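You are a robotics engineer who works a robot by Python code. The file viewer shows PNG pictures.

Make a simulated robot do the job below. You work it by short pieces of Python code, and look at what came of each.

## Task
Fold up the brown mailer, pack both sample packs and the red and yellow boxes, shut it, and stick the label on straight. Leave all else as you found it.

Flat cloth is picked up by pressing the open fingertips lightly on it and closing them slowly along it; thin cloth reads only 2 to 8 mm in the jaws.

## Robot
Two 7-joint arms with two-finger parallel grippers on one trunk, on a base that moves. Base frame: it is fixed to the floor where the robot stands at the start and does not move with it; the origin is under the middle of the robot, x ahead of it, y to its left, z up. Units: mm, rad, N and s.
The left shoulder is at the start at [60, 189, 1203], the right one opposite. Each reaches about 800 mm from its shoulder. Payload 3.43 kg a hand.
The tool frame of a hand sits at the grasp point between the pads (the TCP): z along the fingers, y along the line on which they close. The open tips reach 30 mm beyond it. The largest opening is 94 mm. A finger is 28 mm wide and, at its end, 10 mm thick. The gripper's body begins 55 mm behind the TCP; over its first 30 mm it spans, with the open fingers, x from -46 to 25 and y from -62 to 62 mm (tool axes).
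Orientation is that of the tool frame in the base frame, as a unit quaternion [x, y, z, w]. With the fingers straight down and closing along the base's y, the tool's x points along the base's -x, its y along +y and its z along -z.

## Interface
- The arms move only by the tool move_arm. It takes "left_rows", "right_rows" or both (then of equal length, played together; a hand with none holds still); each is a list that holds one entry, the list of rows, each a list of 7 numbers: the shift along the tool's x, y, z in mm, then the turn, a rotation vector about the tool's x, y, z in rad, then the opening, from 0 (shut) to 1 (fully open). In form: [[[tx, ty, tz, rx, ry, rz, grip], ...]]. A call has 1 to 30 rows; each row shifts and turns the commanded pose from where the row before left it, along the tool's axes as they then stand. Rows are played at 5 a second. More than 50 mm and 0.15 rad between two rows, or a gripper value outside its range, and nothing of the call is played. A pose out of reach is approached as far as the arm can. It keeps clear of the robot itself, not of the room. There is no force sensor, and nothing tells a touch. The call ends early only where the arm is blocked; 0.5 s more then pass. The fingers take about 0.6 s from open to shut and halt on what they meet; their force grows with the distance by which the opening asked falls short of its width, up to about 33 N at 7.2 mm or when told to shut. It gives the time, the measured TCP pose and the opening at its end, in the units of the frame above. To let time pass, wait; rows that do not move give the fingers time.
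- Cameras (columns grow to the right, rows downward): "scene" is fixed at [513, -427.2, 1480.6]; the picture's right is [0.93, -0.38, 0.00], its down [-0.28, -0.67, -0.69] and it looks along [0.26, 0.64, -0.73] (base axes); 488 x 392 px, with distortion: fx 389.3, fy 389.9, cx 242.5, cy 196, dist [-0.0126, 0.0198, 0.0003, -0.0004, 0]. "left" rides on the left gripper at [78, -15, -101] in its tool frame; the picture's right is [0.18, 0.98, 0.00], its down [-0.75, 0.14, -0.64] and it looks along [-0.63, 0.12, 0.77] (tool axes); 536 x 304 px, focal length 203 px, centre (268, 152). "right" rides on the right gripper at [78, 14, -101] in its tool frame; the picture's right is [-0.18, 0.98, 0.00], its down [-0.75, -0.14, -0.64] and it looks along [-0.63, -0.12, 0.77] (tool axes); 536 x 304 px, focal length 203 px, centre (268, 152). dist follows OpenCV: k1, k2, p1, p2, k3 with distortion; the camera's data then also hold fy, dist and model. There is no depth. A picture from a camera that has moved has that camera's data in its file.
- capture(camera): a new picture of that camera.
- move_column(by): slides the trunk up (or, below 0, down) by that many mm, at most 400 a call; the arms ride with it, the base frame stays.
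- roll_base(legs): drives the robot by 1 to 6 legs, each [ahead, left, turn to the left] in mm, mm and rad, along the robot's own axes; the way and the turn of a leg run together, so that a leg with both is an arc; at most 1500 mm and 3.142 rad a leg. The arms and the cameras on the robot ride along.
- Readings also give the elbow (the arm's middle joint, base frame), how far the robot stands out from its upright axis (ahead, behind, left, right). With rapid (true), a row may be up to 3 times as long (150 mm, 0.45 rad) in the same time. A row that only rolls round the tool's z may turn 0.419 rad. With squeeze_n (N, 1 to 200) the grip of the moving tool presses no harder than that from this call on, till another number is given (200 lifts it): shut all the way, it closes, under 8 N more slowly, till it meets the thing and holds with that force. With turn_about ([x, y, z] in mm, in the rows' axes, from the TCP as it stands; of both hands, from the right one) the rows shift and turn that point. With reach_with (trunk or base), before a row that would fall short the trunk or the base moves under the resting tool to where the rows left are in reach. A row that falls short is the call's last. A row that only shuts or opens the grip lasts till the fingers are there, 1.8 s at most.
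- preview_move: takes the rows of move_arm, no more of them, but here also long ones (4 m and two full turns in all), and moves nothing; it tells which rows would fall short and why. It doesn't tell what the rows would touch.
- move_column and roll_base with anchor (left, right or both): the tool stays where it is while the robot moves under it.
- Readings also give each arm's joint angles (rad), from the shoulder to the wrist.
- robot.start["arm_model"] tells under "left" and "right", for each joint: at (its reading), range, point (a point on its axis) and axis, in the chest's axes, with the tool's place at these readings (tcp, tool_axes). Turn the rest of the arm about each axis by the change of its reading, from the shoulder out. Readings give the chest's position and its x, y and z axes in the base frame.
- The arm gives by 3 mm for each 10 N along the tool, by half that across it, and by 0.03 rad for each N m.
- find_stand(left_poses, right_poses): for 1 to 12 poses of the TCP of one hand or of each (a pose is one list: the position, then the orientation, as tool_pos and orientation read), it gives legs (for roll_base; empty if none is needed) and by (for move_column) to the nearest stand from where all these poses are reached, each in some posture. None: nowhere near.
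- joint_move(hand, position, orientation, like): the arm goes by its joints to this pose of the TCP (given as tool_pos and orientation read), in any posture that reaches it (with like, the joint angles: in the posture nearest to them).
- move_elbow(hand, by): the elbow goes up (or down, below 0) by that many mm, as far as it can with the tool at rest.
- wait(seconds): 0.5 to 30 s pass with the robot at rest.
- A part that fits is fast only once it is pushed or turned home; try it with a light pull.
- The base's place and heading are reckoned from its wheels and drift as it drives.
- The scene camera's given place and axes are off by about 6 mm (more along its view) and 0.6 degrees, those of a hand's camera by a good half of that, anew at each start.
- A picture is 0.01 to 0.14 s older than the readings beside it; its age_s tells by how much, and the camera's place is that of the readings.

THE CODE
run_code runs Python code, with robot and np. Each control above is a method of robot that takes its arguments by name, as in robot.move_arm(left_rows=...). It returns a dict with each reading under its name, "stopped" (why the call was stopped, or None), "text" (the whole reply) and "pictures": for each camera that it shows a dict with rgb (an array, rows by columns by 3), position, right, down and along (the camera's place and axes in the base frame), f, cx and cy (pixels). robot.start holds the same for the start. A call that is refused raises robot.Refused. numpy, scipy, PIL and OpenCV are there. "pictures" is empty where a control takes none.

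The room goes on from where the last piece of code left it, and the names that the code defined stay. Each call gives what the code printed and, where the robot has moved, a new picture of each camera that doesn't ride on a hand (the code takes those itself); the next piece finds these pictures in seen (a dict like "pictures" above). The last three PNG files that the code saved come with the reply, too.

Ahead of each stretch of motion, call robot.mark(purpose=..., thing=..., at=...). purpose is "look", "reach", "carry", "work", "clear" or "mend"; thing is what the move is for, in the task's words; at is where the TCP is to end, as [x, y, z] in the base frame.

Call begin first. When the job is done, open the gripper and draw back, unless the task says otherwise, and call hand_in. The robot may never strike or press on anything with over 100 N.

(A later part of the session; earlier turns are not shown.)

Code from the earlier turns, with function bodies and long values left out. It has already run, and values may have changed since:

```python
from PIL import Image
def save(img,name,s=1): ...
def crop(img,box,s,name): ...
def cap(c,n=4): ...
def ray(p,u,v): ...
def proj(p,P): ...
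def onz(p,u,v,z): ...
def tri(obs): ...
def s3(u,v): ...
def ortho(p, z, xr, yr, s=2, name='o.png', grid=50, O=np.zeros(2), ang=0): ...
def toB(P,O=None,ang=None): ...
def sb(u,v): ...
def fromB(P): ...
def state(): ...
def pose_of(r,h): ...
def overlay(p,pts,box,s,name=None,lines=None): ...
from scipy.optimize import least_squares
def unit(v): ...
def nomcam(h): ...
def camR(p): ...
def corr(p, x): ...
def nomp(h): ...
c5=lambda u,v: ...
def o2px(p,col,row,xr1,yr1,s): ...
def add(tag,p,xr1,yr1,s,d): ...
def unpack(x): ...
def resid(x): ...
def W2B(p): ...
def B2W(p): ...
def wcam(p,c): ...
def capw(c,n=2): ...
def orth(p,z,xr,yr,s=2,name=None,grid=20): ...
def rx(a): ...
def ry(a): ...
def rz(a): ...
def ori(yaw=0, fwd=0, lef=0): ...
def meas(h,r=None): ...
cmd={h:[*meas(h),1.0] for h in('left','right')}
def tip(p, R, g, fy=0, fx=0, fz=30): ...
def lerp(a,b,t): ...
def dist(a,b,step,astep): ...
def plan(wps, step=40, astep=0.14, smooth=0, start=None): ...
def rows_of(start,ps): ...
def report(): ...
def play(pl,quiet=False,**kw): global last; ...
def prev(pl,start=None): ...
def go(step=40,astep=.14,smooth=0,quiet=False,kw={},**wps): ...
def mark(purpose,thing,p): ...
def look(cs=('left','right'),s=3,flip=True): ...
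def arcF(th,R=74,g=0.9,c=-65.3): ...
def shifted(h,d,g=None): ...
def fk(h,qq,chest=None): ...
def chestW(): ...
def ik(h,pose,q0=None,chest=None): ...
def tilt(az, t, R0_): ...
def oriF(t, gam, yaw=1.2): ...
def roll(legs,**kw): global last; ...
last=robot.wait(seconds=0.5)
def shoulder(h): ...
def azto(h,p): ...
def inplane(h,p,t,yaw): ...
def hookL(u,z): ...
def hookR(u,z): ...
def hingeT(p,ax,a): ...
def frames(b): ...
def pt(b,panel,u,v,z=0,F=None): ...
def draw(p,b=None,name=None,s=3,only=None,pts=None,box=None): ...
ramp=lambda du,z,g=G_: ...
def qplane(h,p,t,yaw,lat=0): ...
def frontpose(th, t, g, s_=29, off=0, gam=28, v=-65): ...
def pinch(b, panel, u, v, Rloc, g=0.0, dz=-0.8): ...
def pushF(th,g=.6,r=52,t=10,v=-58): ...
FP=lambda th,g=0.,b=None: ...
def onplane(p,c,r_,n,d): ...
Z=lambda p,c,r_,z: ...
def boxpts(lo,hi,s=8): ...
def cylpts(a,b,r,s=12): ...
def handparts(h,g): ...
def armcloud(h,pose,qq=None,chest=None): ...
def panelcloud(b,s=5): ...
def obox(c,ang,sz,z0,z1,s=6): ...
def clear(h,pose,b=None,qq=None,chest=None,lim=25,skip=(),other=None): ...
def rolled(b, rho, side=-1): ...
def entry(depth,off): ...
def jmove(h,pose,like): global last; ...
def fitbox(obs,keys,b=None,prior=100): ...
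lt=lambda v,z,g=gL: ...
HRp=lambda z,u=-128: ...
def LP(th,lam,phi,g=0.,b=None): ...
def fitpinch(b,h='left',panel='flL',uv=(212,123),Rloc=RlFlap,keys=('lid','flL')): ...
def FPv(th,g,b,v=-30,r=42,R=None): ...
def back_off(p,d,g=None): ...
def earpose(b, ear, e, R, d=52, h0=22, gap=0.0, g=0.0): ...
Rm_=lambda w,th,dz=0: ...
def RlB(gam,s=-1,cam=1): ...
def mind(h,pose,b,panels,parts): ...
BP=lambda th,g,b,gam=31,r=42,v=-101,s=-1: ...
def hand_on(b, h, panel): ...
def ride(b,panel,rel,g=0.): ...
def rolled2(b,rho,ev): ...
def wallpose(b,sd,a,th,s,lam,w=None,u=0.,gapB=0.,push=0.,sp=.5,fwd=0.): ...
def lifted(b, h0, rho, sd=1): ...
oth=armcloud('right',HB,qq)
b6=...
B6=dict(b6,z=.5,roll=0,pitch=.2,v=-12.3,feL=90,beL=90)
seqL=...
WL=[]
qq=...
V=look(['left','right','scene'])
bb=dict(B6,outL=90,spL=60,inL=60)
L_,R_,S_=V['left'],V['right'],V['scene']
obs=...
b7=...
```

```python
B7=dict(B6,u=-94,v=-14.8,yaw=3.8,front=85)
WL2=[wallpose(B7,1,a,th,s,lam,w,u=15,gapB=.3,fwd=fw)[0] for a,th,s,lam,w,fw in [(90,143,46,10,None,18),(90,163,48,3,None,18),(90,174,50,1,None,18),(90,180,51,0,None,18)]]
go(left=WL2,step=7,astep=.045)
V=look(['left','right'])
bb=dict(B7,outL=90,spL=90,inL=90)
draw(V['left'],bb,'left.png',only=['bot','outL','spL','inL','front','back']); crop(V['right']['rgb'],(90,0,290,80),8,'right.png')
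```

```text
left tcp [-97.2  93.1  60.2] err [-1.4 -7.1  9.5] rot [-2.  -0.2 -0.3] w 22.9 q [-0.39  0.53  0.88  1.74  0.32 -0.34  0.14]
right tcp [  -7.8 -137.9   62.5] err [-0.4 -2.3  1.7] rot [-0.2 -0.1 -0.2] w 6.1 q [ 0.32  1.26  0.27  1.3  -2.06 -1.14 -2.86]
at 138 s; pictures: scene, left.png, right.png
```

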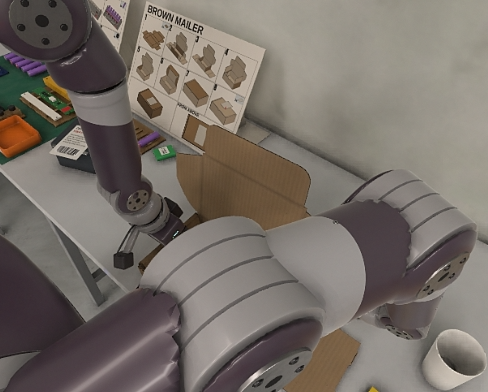

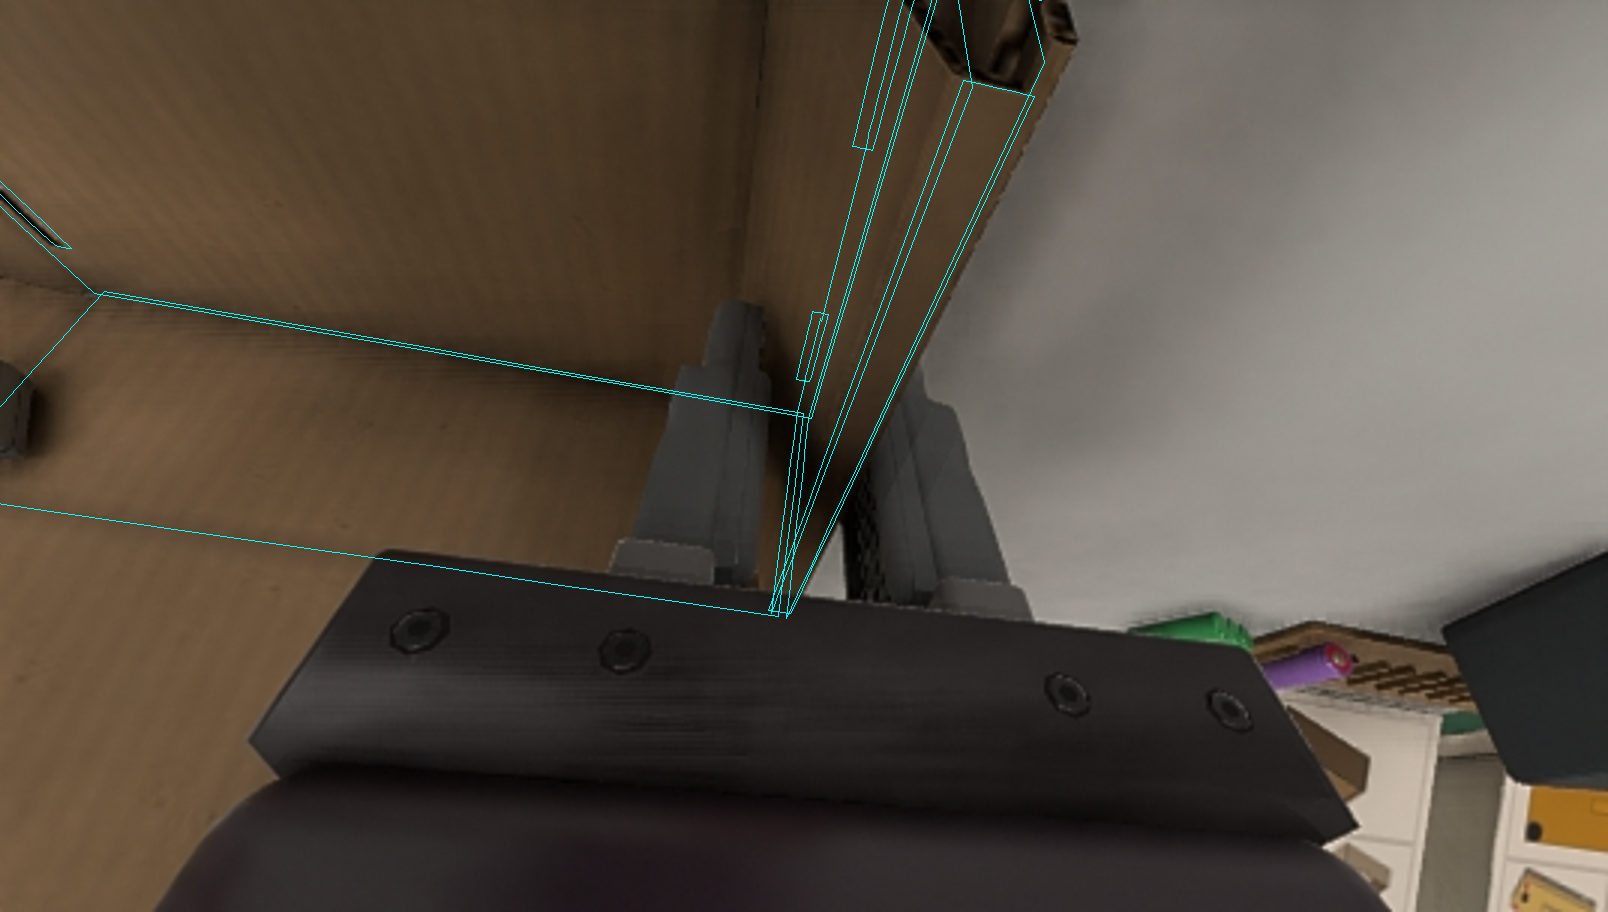

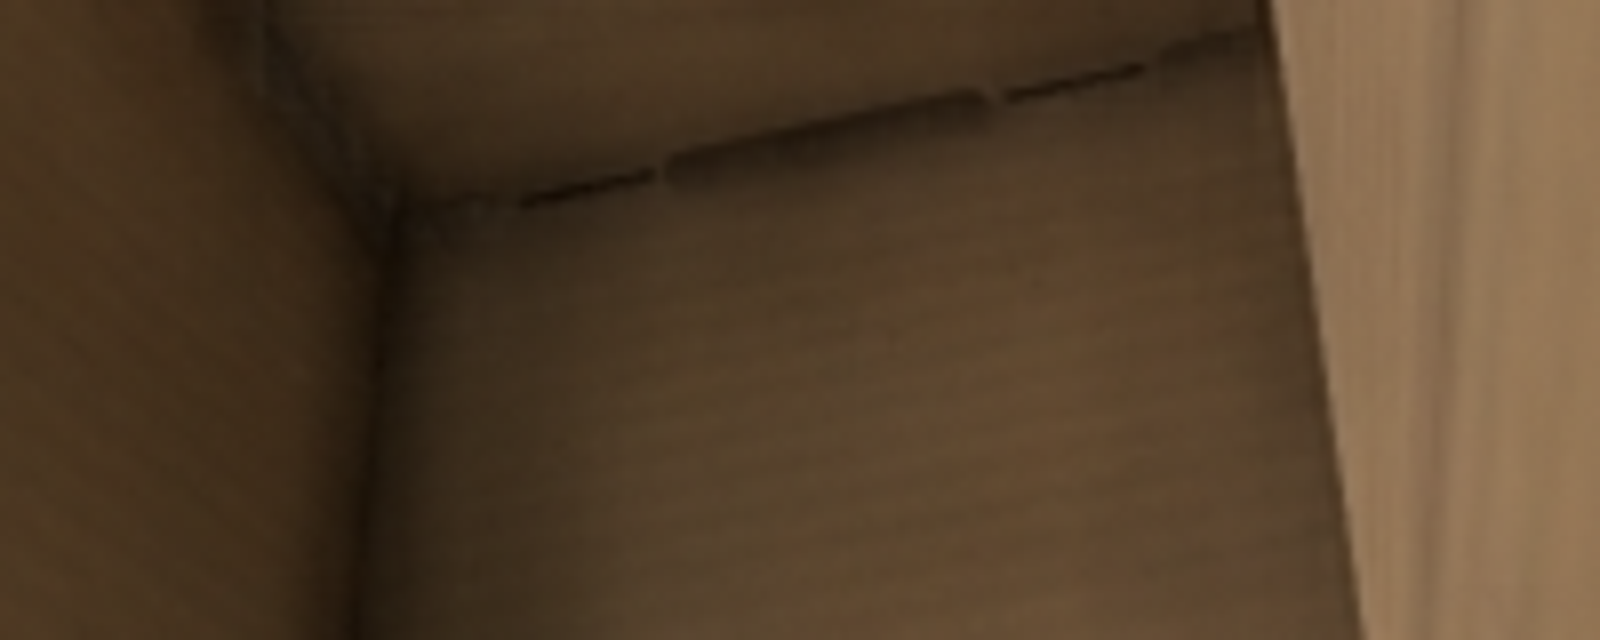

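```python
print(last['text'])
c=cmd['left']; Wfin=[c[0].copy(),c[1],c[2]]
go(left=[shifted('left',[0,-2,7]),shifted('left',[0,-1,13]),shifted('left',[0,0,14],.12)],step=4)
print(last['text'])
V=look(['left','right'])
draw(V['left'],bb,'left.png',only=['bot','front','back']); crop(V['right']['rgb'],(90,0,290,80),8,'right.png')
```

```text
time: 137.4
left_tool_pos: [568.0, 38.8, 863.2]
left_orientation: [-0.255, 0.954, 0.023, 0.156]
left_width: 22.9
left_joint angles: [-0.391, 0.532, 0.885, 1.744, 0.321, -0.335, 0.143]
left_elbow: [479.4, 15.1, 1327.3]
right_tool_pos: [750.0, -129.3, 865.5]
right_orientation: [0.444, 0.753, 0.266, -0.406]
right_width: 6.1
right_joint angles: [0.316, 1.262, 0.269, 1.297, -2.056, -1.136, -2.859]
right_elbow: [711.7, -298.6, 1222.5]
left joints allow a turn about the tool's z of: [3.142, -4.189]
trunk travel left (down, up): [-775.0, 215.0]
robot x, y, heading: [264.9, -194.9, 0.452]
stands out: [515.0, 245.0, 272.0, 378.0]
chest position: [265.1, -198.6, 1201.8]
chest axes: [[0.8999, 0.4361, -0.0001], [-0.4361, 0.8999, 0.0019], [0.0009, -0.0017, 1.0]]
left tcp [-99.   97.9  65.4] err [-3.2 -2.3  0.7] rot [-0.8  0.   0.1] w 14.7 q [-0.4   0.52  0.86  1.78  0.4  -0.33  0.08]
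right tcp [  -7.4 -136.9   63.2] err [-0.  -1.3  2.4] rot [0.4 0.3 0.1] w 6.1 q [ 0.32  1.27  0.27  1.29 -2.06 -1.15 -2.86]
time: 139.1
left_tool_pos: [564.3, 42.3, 868.4]
left_orientation: [-0.257, 0.954, 0.034, 0.152]
left_width: 14.7
left_joint angles: [-0.398, 0.522, 0.857, 1.785, 0.398, -0.333, 0.077]
left_elbow: [479.7, 12.9, 1335.8]
right_tool_pos: [749.9, -128.2, 866.2]
right_orientation: [0.443, 0.751, 0.265, -0.412]
right_width: 6.1
right_joint angles: [0.321, 1.267, 0.267, 1.292, -2.058, -1.152, -2.857]
right_elbow: [710.2, -299.5, 1220.2]
left joints allow a turn about the tool's z of: [3.142, -4.363]
trunk travel left (down, up): [-775.0, 215.0]
robot x, y, heading: [264.9, -194.7, 0.452]
stands out: [516.0, 245.0, 274.0, 379.0]
chest position: [267.3, -196.4, 1202.1]
chest axes: [[0.8998, 0.4363, -0.0018], [-0.4363, 0.8998, 0.0008], [0.0019, 0.0001, 1.0]]
at 139 s; pictures: scene, left.png, right.png
```

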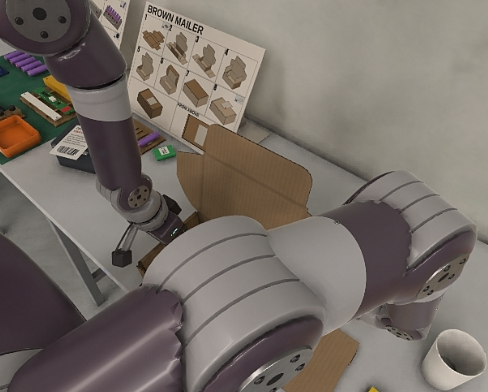

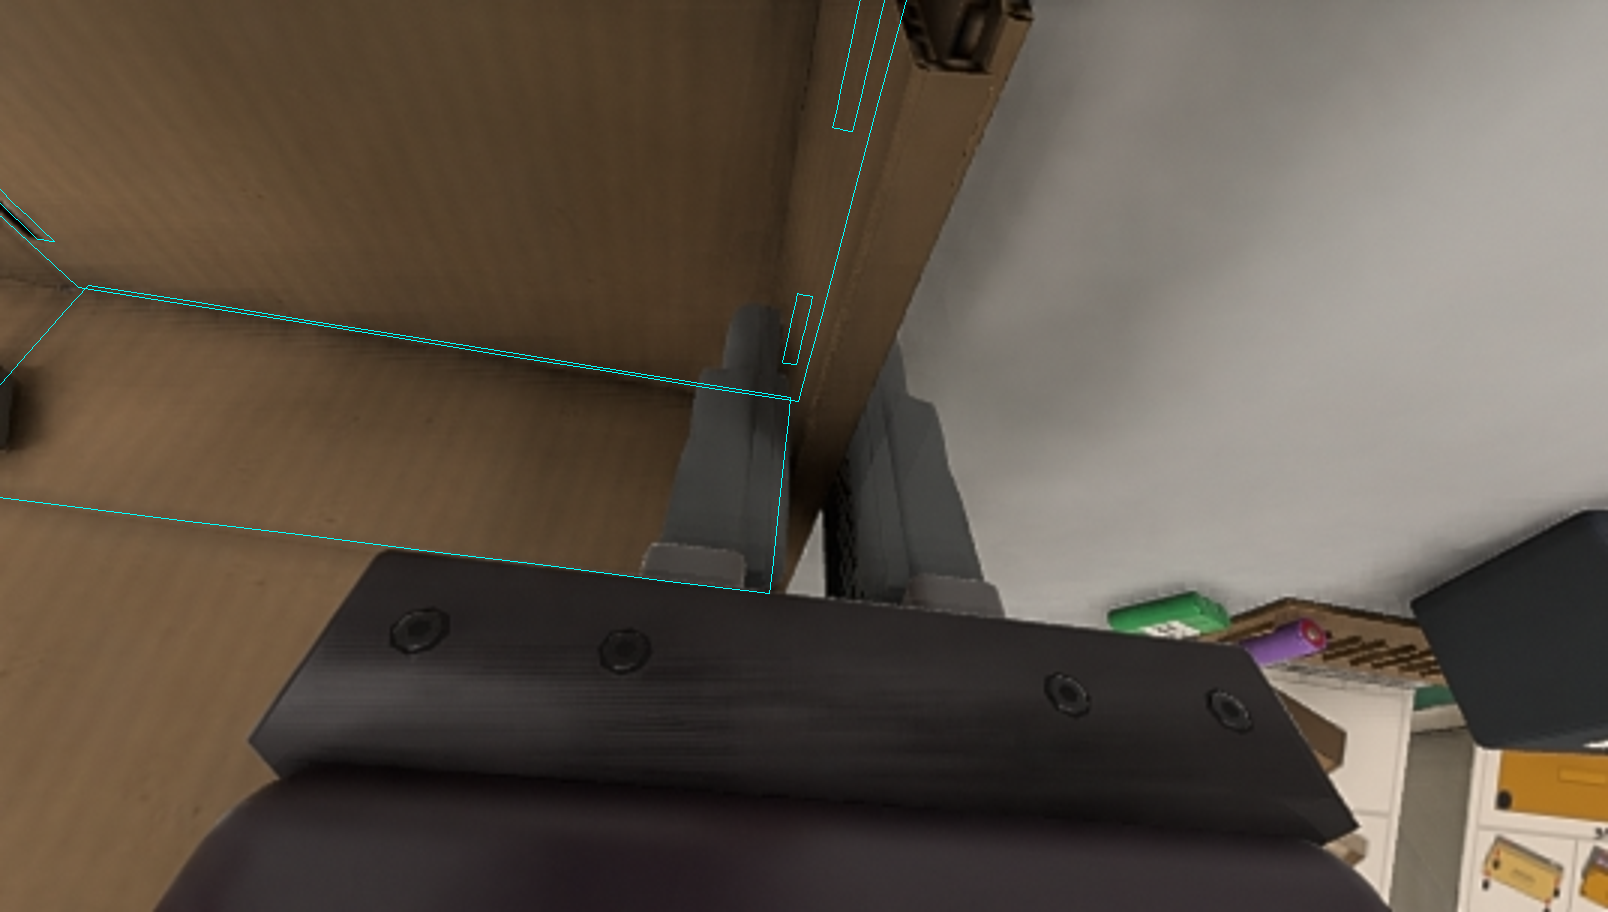

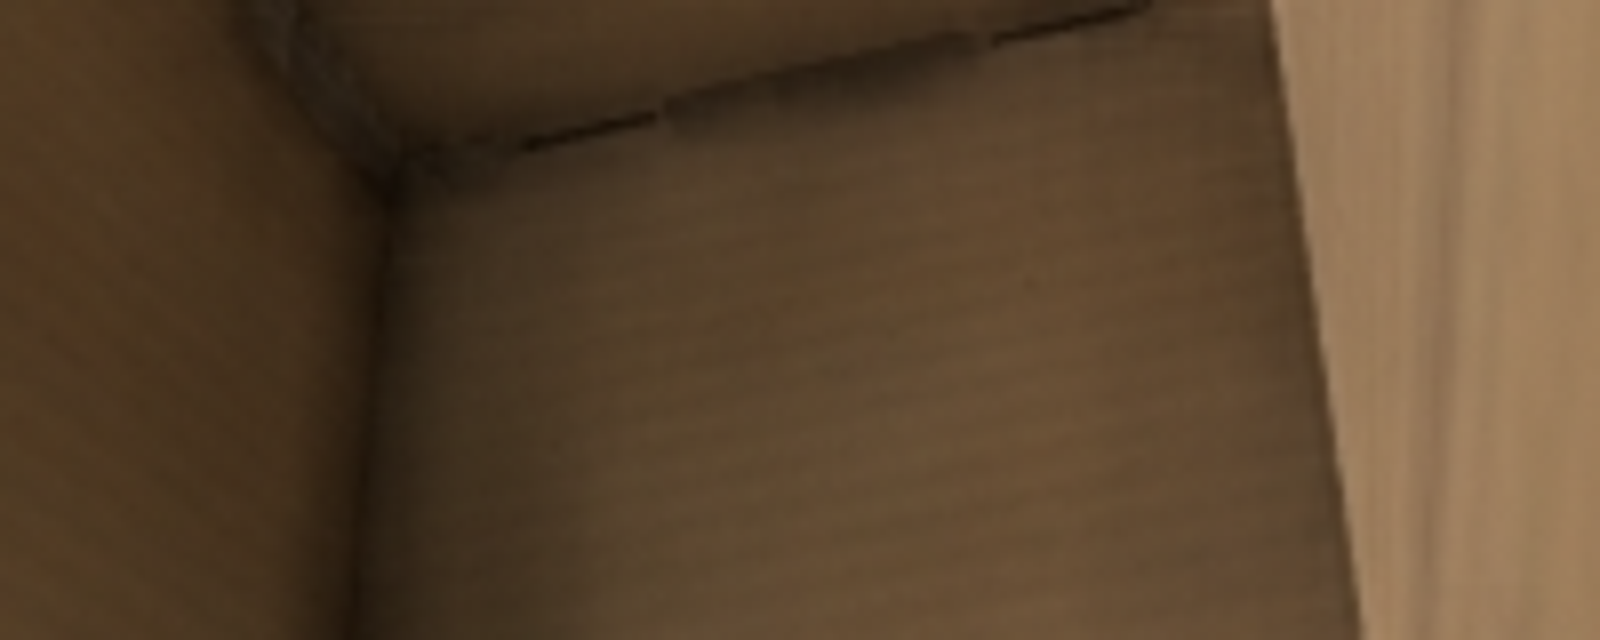

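```python
play({'left':[shifted('left',[0,-.5,1],0.),shifted('left',[0,-.5,1],0.)]})
print(last['text'][:200]); print([k for k in last if k not in('pictures','text')])
V=look(['left','right'])
draw(V['left'],bb,'left.png',only=['bot','front','back']); crop(V['right']['rgb'],(90,0,290,80),8,'right.png')
```

```text
left tcp [-99.3  97.9  65.6] err [-3.5 -1.9 -0.1] rot [-0.6  0.1  0.2] w 14.2 q [-0.4   0.52  0.85  1.79  0.41 -0.33  0.07]
right tcp [  -7.4 -136.9   63.2] err [-0.  -1.3  2.4] rot [0.5 0.3 0.2] w 6.1 q [ 0.32  1.27  0.27  1.29 -2.06 -1.15 -2.86]
time: 139.5
left_tool_pos: [564.0, 42.1, 868.6]
left_orientation: [-0.258, 0.954, 0.035, 0.151]
left_width: 14.2
left_joint angles: [-0.401, 0.524, 0.852, 1.787, 0.412, -0.333, 0.068]
left_elbow: [477
['stopped', 'time', 'left_tool_pos', 'left_orientation', 'left_width', 'left_joint angles', 'left_elbow', 'right_tool_pos', 'right_orientation', 'right_width', 'right_joint angles', 'right_elbow', "left joints allow a turn about the tool's z of", 'trunk travel left (down, up)', 'robot x, y, heading', 'stands out', 'chest position', 'chest axes']
at 140 s; pictures: scene, left.png, right.png
```

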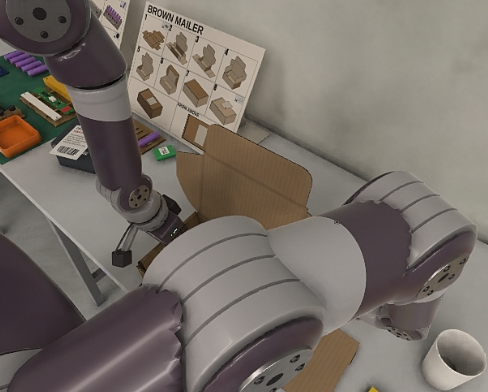

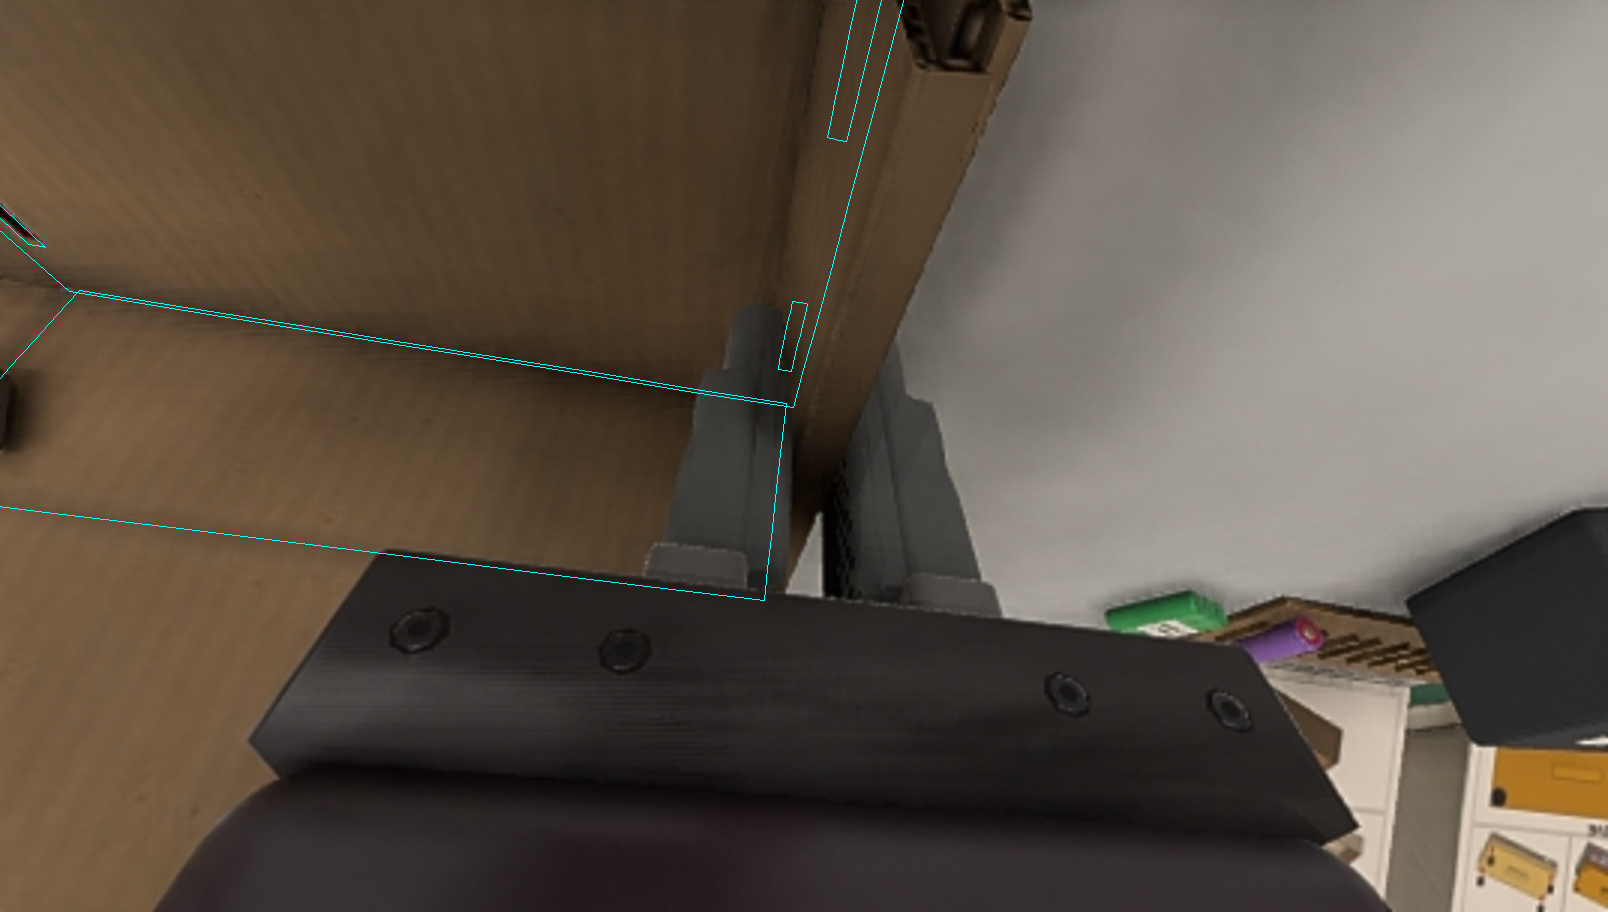

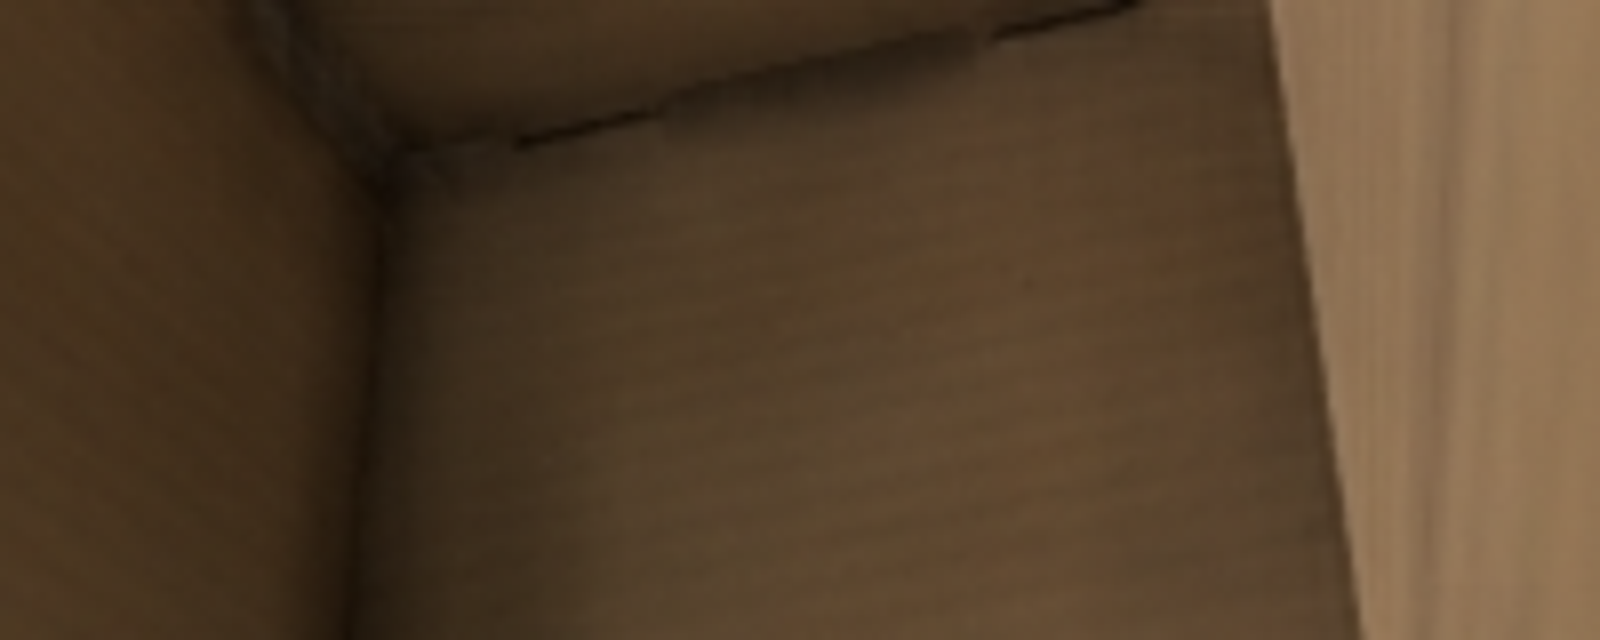

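```python
def enh(img,box,s,name,gam=.6):
    x0,y0,x1,y1=box; a=img[y0:y1,x0:x1].astype(float); lo,hi=np.percentile(a,.3),np.percentile(a,99.5)
    a=(np.clip((a-lo)/(hi-lo),0,1)**gam*255).astype(np.uint8); Image.fromarray(a).resize(((x1-x0)*s,(y1-y0)*s),Image.BICUBIC).save(name)
def avg(c,n=6):
    ps=[capw(c) for i in range(n)]; p=dict(ps[0]); p['rgb']=np.mean([q['rgb'] for q in ps],0).astype(np.uint8); return p
L_=avg('left'); R_=avg('right')
enh(L_['rgb'],(230,0,360,110),10,'a.png'); enh(R_['rgb'],(0,0,300,220),5,'b.png',.8)
```

```text
at 140 s; pictures: a.png, b.png
```

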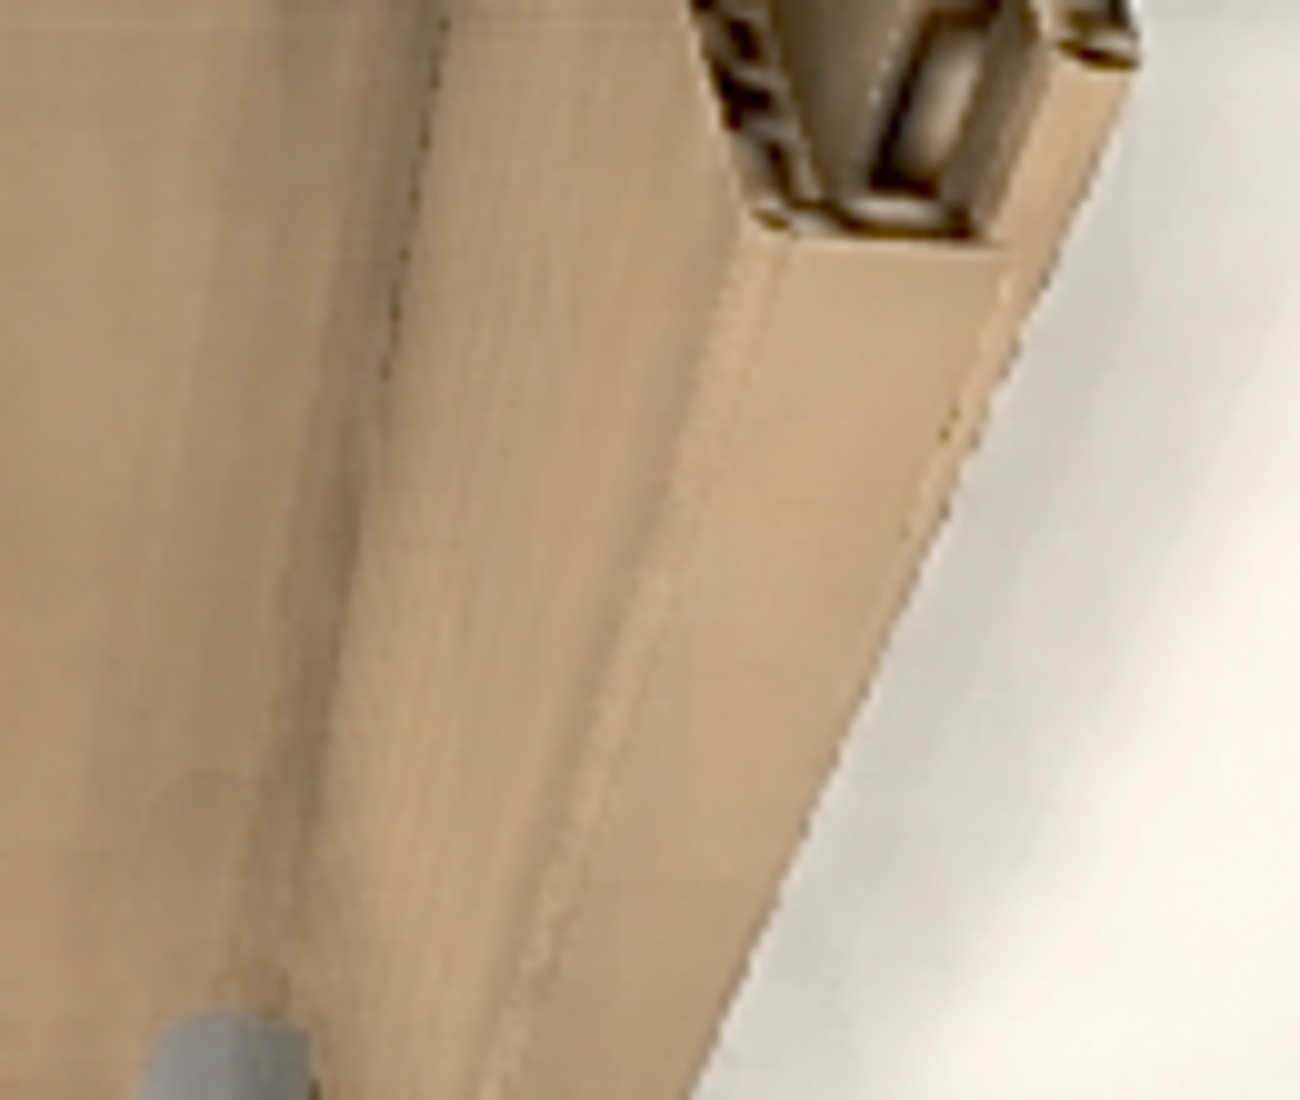

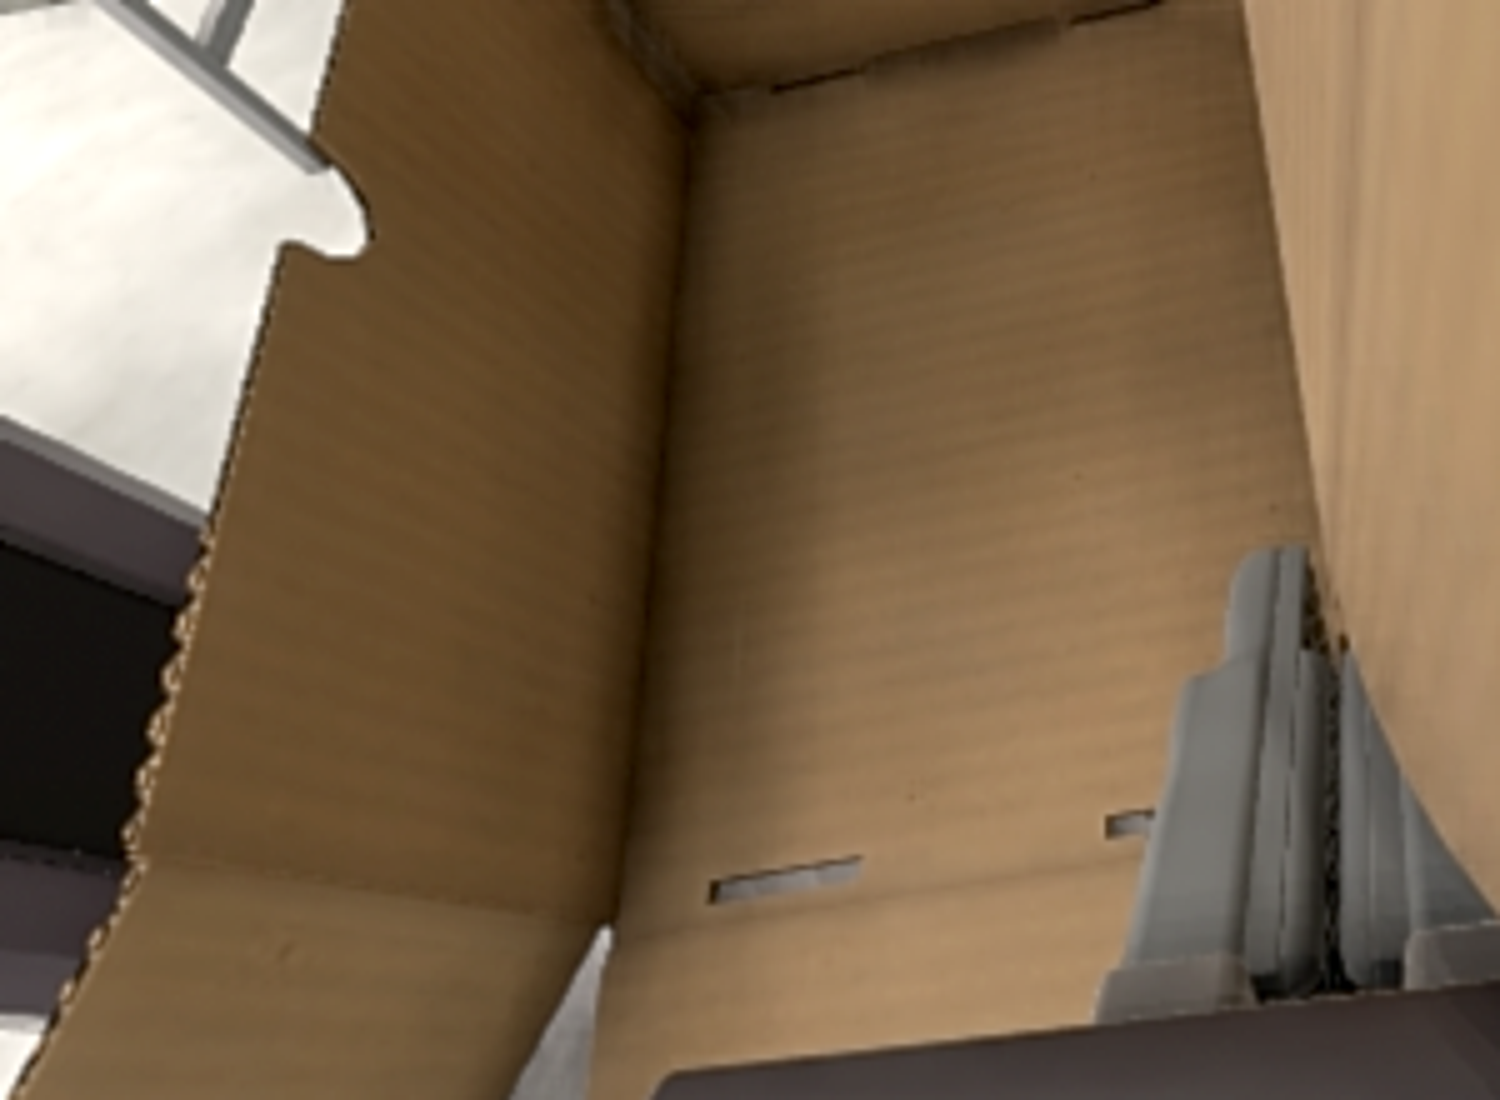

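```python
k=3/5
obs=[(R_,'bot',-56,-109.5,710*k,881*k),(R_,'bot',-56,-114,708*k,906*k),(R_,'bot',-25,-109.5,863*k,856*k),(R_,'bot',25,-109.5,1105*k,815*k),(R_,'bot',25,-114,1105*k,838*k),(R_,'front',-138.8,0,375*k,215*k),(R_,'front',-149,-10.5,280*k,240*k),(R_,'front',-149,10.5,310*k,132*k),(R_,'front',-149,-115,137*k,862*k)]
b8=fitbox(obs,['u','v','z','yaw','roll','pitch','front'],dict(B7,outL=90,spL=90,inL=90),prior=[50,50,1,10,.5,.5,10])
def loc(b,P): T=frames(b)['bot']; return T[:3,:3].T@(P-T[:3,3])
def onfloor(b,p,c,r_,z=0):
    T=frames(b)['bot']; f=lambda x:proj(p,(T@[x[0],x[1],z,1])[:3])[0]-s3(c,r_); return least_squares(f,[0,0]).x.round(1)
for c,r_ in((772,91),(864,69),(1072,23),(1162,2)): print(onfloor(b8,R_,c*k,r_*k))
# left camera: tab's end, spine corners
l=lambda x,y:((230+x/10)*3,y/10*3)
print('left cam tab',onfloor(B7,L_,*l(385,380)),onfloor(B7,L_,*l(445,20)))
print('spine corners',onfloor(B7,L_,*l(775,235),z=74.5),onfloor(B7,L_,*l(1000,248),z=74.5),'outer corner',onfloor(B7,L_,*l(1138,68),z=73.5))
for p_ in [(75.8,-118),(25,-112),(56,-112)]: print(p_,proj(L_,pt(B7,'bot',*p_))[0]*3)
```

```text
{'u': -95.5, 'v': -15.0, 'z': 3.3, 'yaw': 4.5, 'roll': 1.1, 'pitch': 1.0, 'front': 84.3} res px [-0.   0.3  0.1 -0.2 -0.7  0.3  0.3  0.3  0.6  0.1 -1.6  3.5  1.6 -1.2  0.3  1.4 -0.3 -2.7]
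[-51.9 105.7]
[-26.4 106.6]
[ 30.4 107.3]
[ 54.6 108. ]
left cam tab [-29.1 103.8] [-49.7 103.6]
spine corners [-75.3 111.3] [-76.2 117.3] outer corner [-80.5 119.2]
(75.8, -118) [ 68.209 290.972]
(25, -112) [-73.854 144.976]
(56, -112) [ 34.705 244.503]
at 140 s; pictures: none, as the robot has not moved
```

```python
ev=rz(4)@np.array([0,1.,0]); c=cmd['left']; P0=c[0]+[0,-1,0]
def wp(dv,dz,w): return [P0+ev*dv+[0,0,dz],c[1],w/94]
rows=[wp(-2,0,19),wp(-4,-8,23),wp(-5.5,-18,26),wp(-6,-26,27),wp(-4,-25,22),wp(-2,-23.5,17),wp(-.5,-22,12),wp(0,-21,0),wp(0,-21,0)]
pl={'left':rows}; r=prev(pl)
play(pl)
L_=avg('left',3); R_=avg('right',3)
enh(L_['rgb'],(200,0,400,150),7,'a.png'); enh(R_['rgb'],(90,0,290,80),8,'b.png',.8)
```

```text
9 rows: every row is in reach
left tcp [-98.8  97.   44.6] err [-2.9 -1.7 -0.1] rot [0.3 0.3 0.3] w 12.9 q [-0.41  0.6   0.86  1.74  0.44 -0.36  0.06]
right tcp [  -7.4 -138.4   63.7] err [ 0.  -2.7  2.9] rot [0.  0.2 0.1] w 6.1 q [ 0.32  1.26  0.27  1.3  -2.06 -1.14 -2.86]
at 142 s; pictures: scene, a.png, b.png
```

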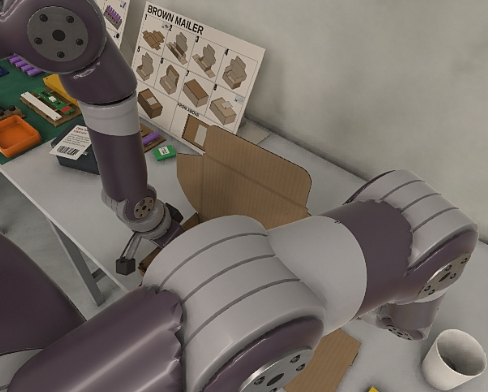

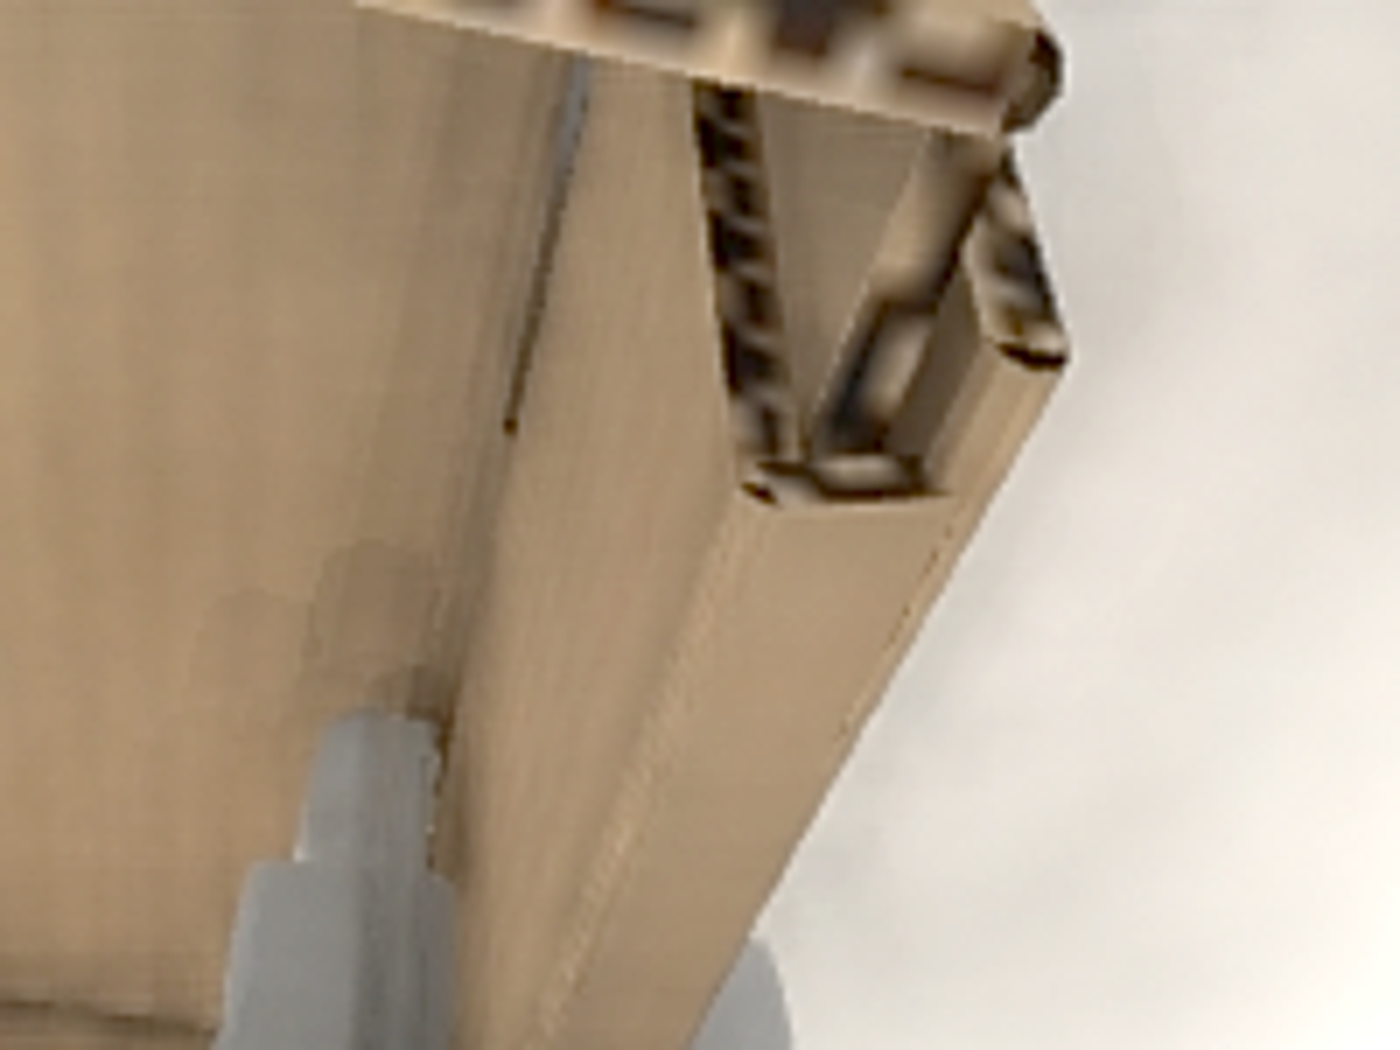

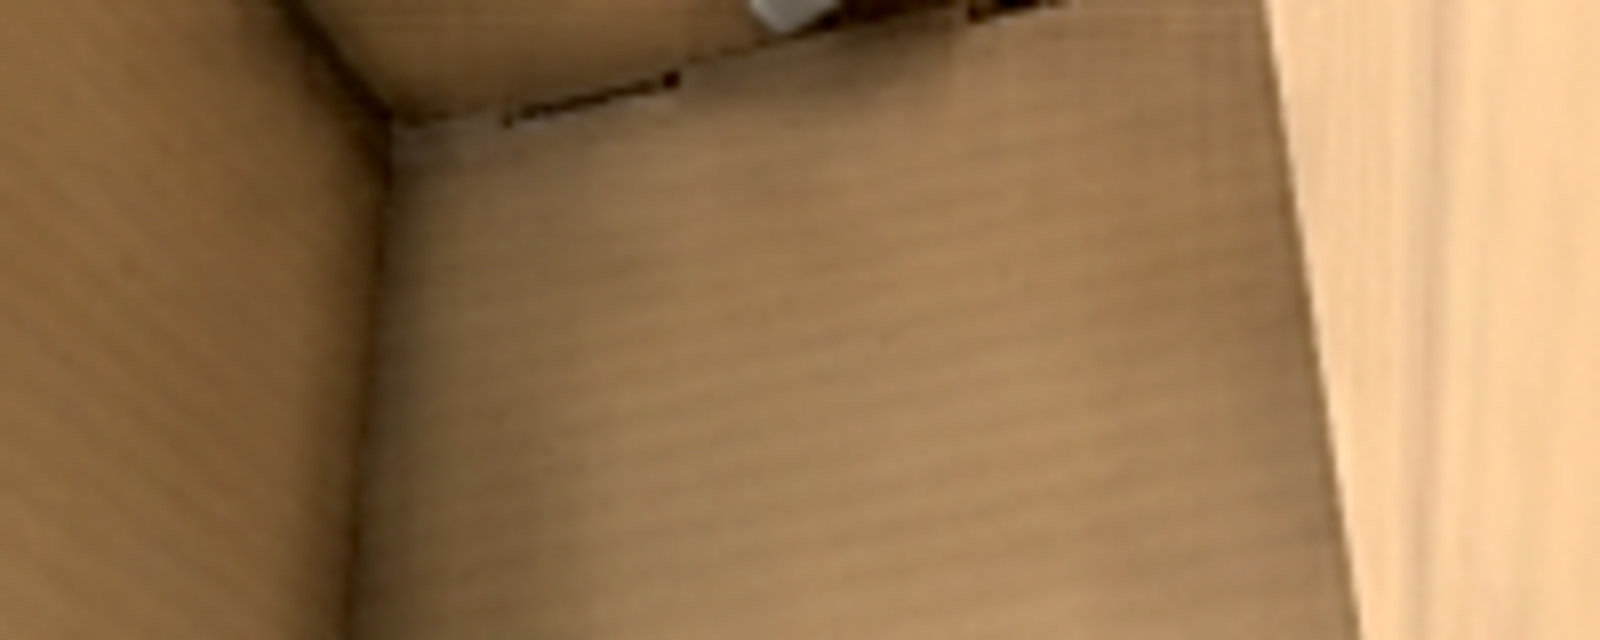

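```python
c=cmd['left']
rows=[[c[0]+[0,-.5,dz],c[1],0.] for dz in(-1,-4,-7,-10,-11)]
play({'left':rows},squeeze_n=12)
print(last['text'][-400:])
L_=avg('left',3); R_=avg('right',3)
enh(L_['rgb'],(200,0,400,150),7,'a.png'); enh(R_['rgb'],(90,0,290,80),8,'b.png',.8)
```

```text
left tcp [-99.3  97.2  38.9] err [-3.5 -1.   5.2] rot [ 0.1 -0.   0.4] w 13.9 q [-0.41  0.62  0.87  1.71  0.42 -0.37  0.07]
right tcp [  -7.8 -138.    63.8] err [-0.4 -2.4  3. ] rot [-0.2 -0.1  0. ] w 6.1 q [ 0.32  1.26  0.27  1.29 -2.06 -1.14 -2.86]
 0.267, 1.293, -2.059, -1.14, -2.857]
right_elbow: [711.3, -300.0, 1221.2]
left joints allow a turn about the tool's z of: [3.142, -4.014]
trunk travel left (down, up): [-775.0, 215.0]
robot x, y, heading: [264.9, -194.8, 0.452]
stands out: [516.0, 245.0, 274.0, 379.0]
chest position: [265.2, -196.4, 1201.7]
chest axes: [[0.8998, 0.4362, -0.0004], [-0.4362, 0.8998, 0.0007], [0.0007, -0.0005, 1.0]]
at 143 s; pictures: scene, a.png, b.png
```

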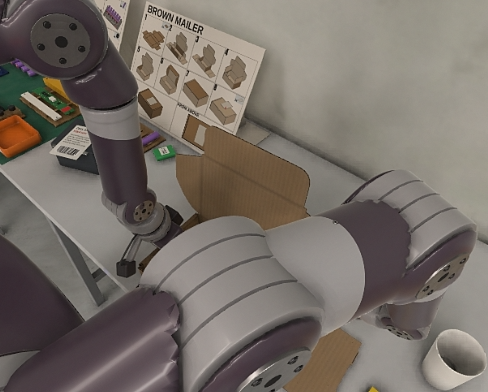

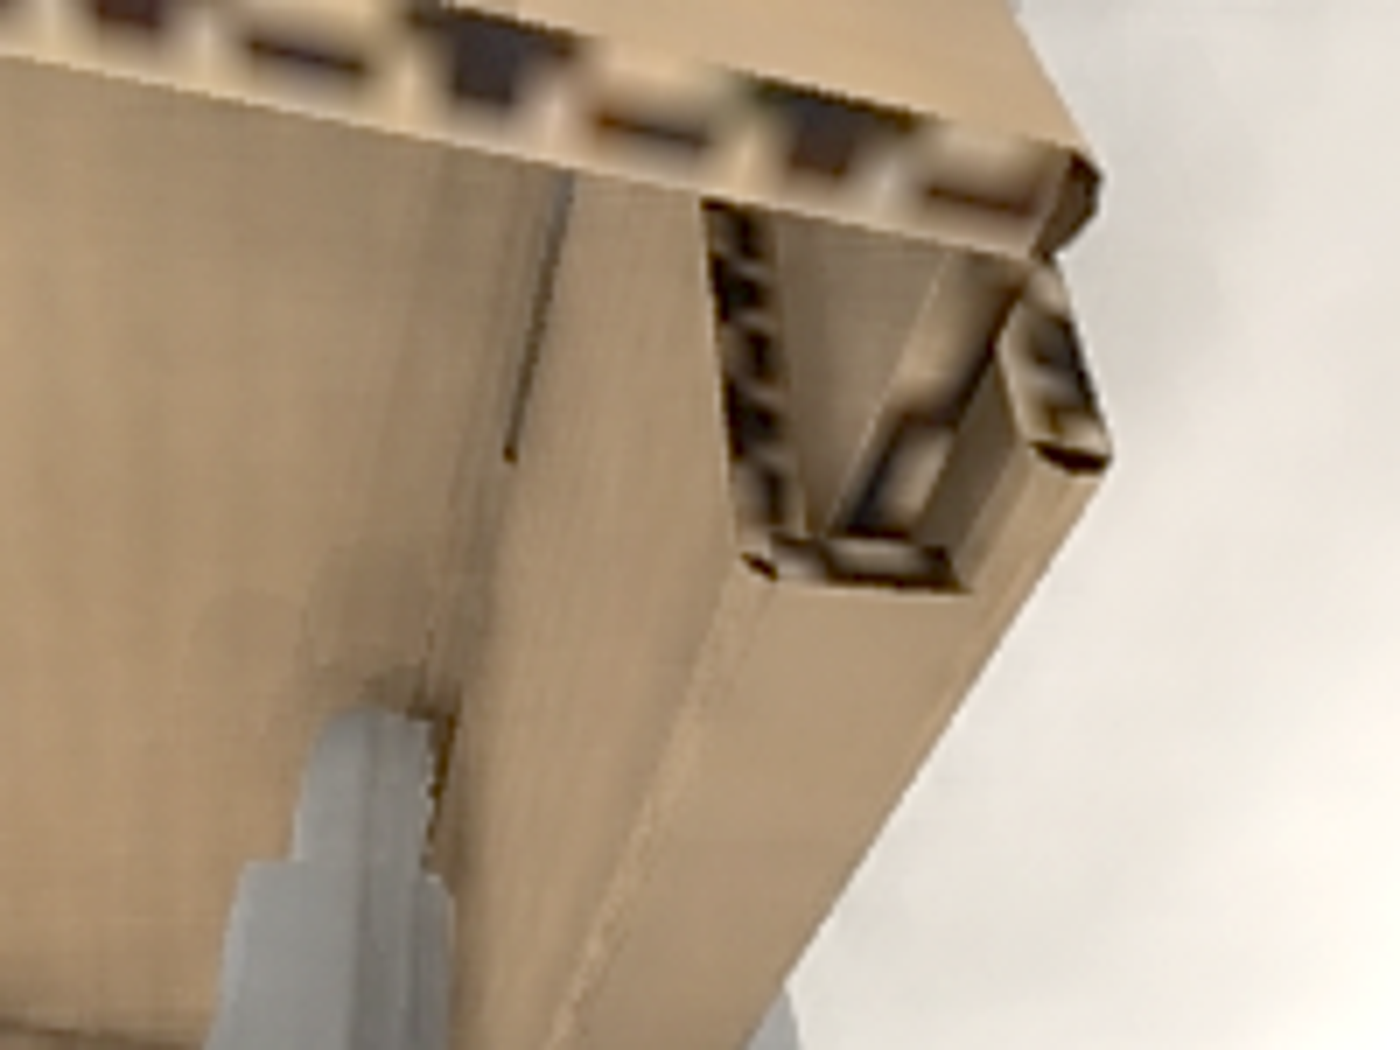

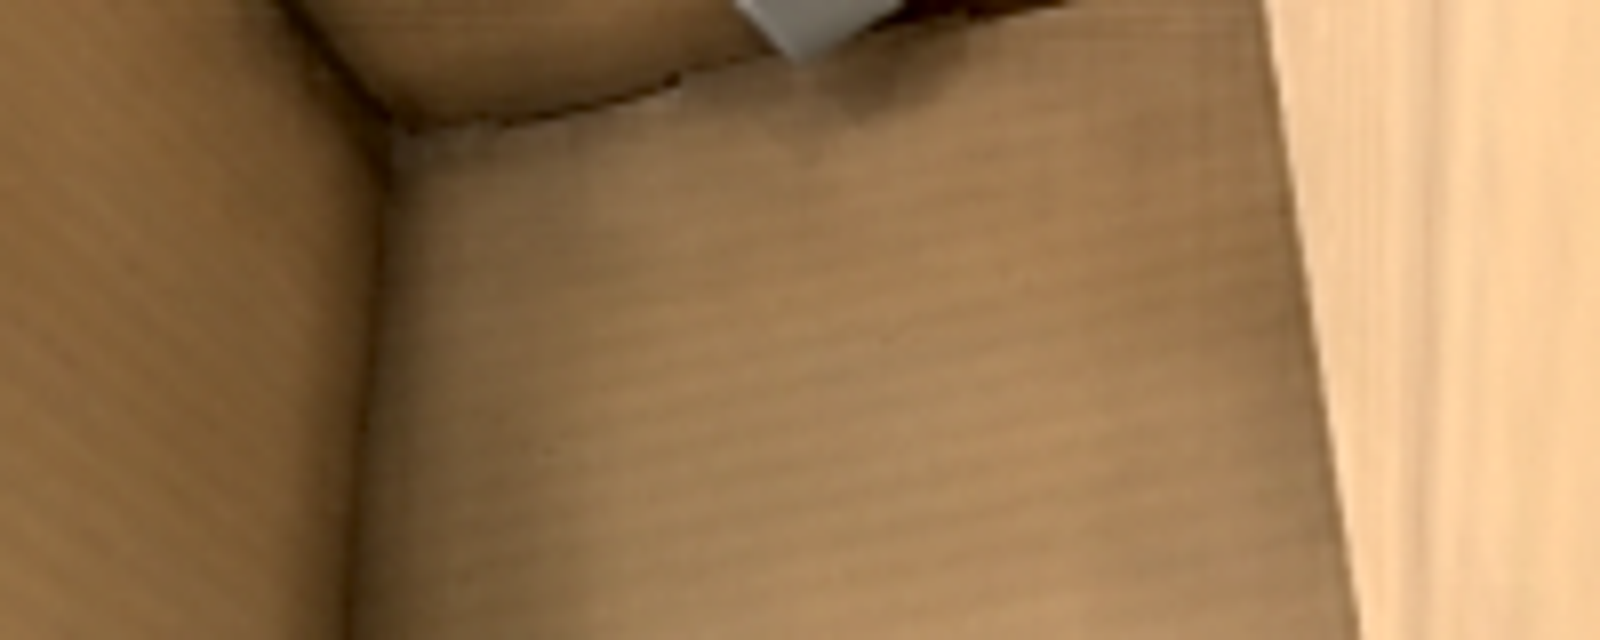

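```python
c=cmd['left']
play({'left':[[c[0]+[0,0,3],c[1],.2],[c[0]+[0,0,5],c[1],.32],[c[0]+[0,0,5],c[1],.32]]},squeeze_n=200)
L_=avg('left',3); R_=avg('right',3)
enh(L_['rgb'],(200,0,400,150),7,'a.png'); enh(R_['rgb'],(90,0,290,80),8,'b.png',.8)
```

```text
left tcp [-98.4  97.8  38.8] err [-2.5 -0.4  0.1] rot [ 0.1 -0.1 -0.2] w 29.7 q [-0.4   0.59  0.91  1.69  0.42 -0.36  0.06]
right tcp [  -7.8 -136.8   62.2] err [-0.4 -1.2  1.4] rot [-0.3 -0.   0.1] w 6.1 q [ 0.32  1.26  0.27  1.3  -2.06 -1.14 -2.86]
at 145 s; pictures: scene, a.png, b.png
```

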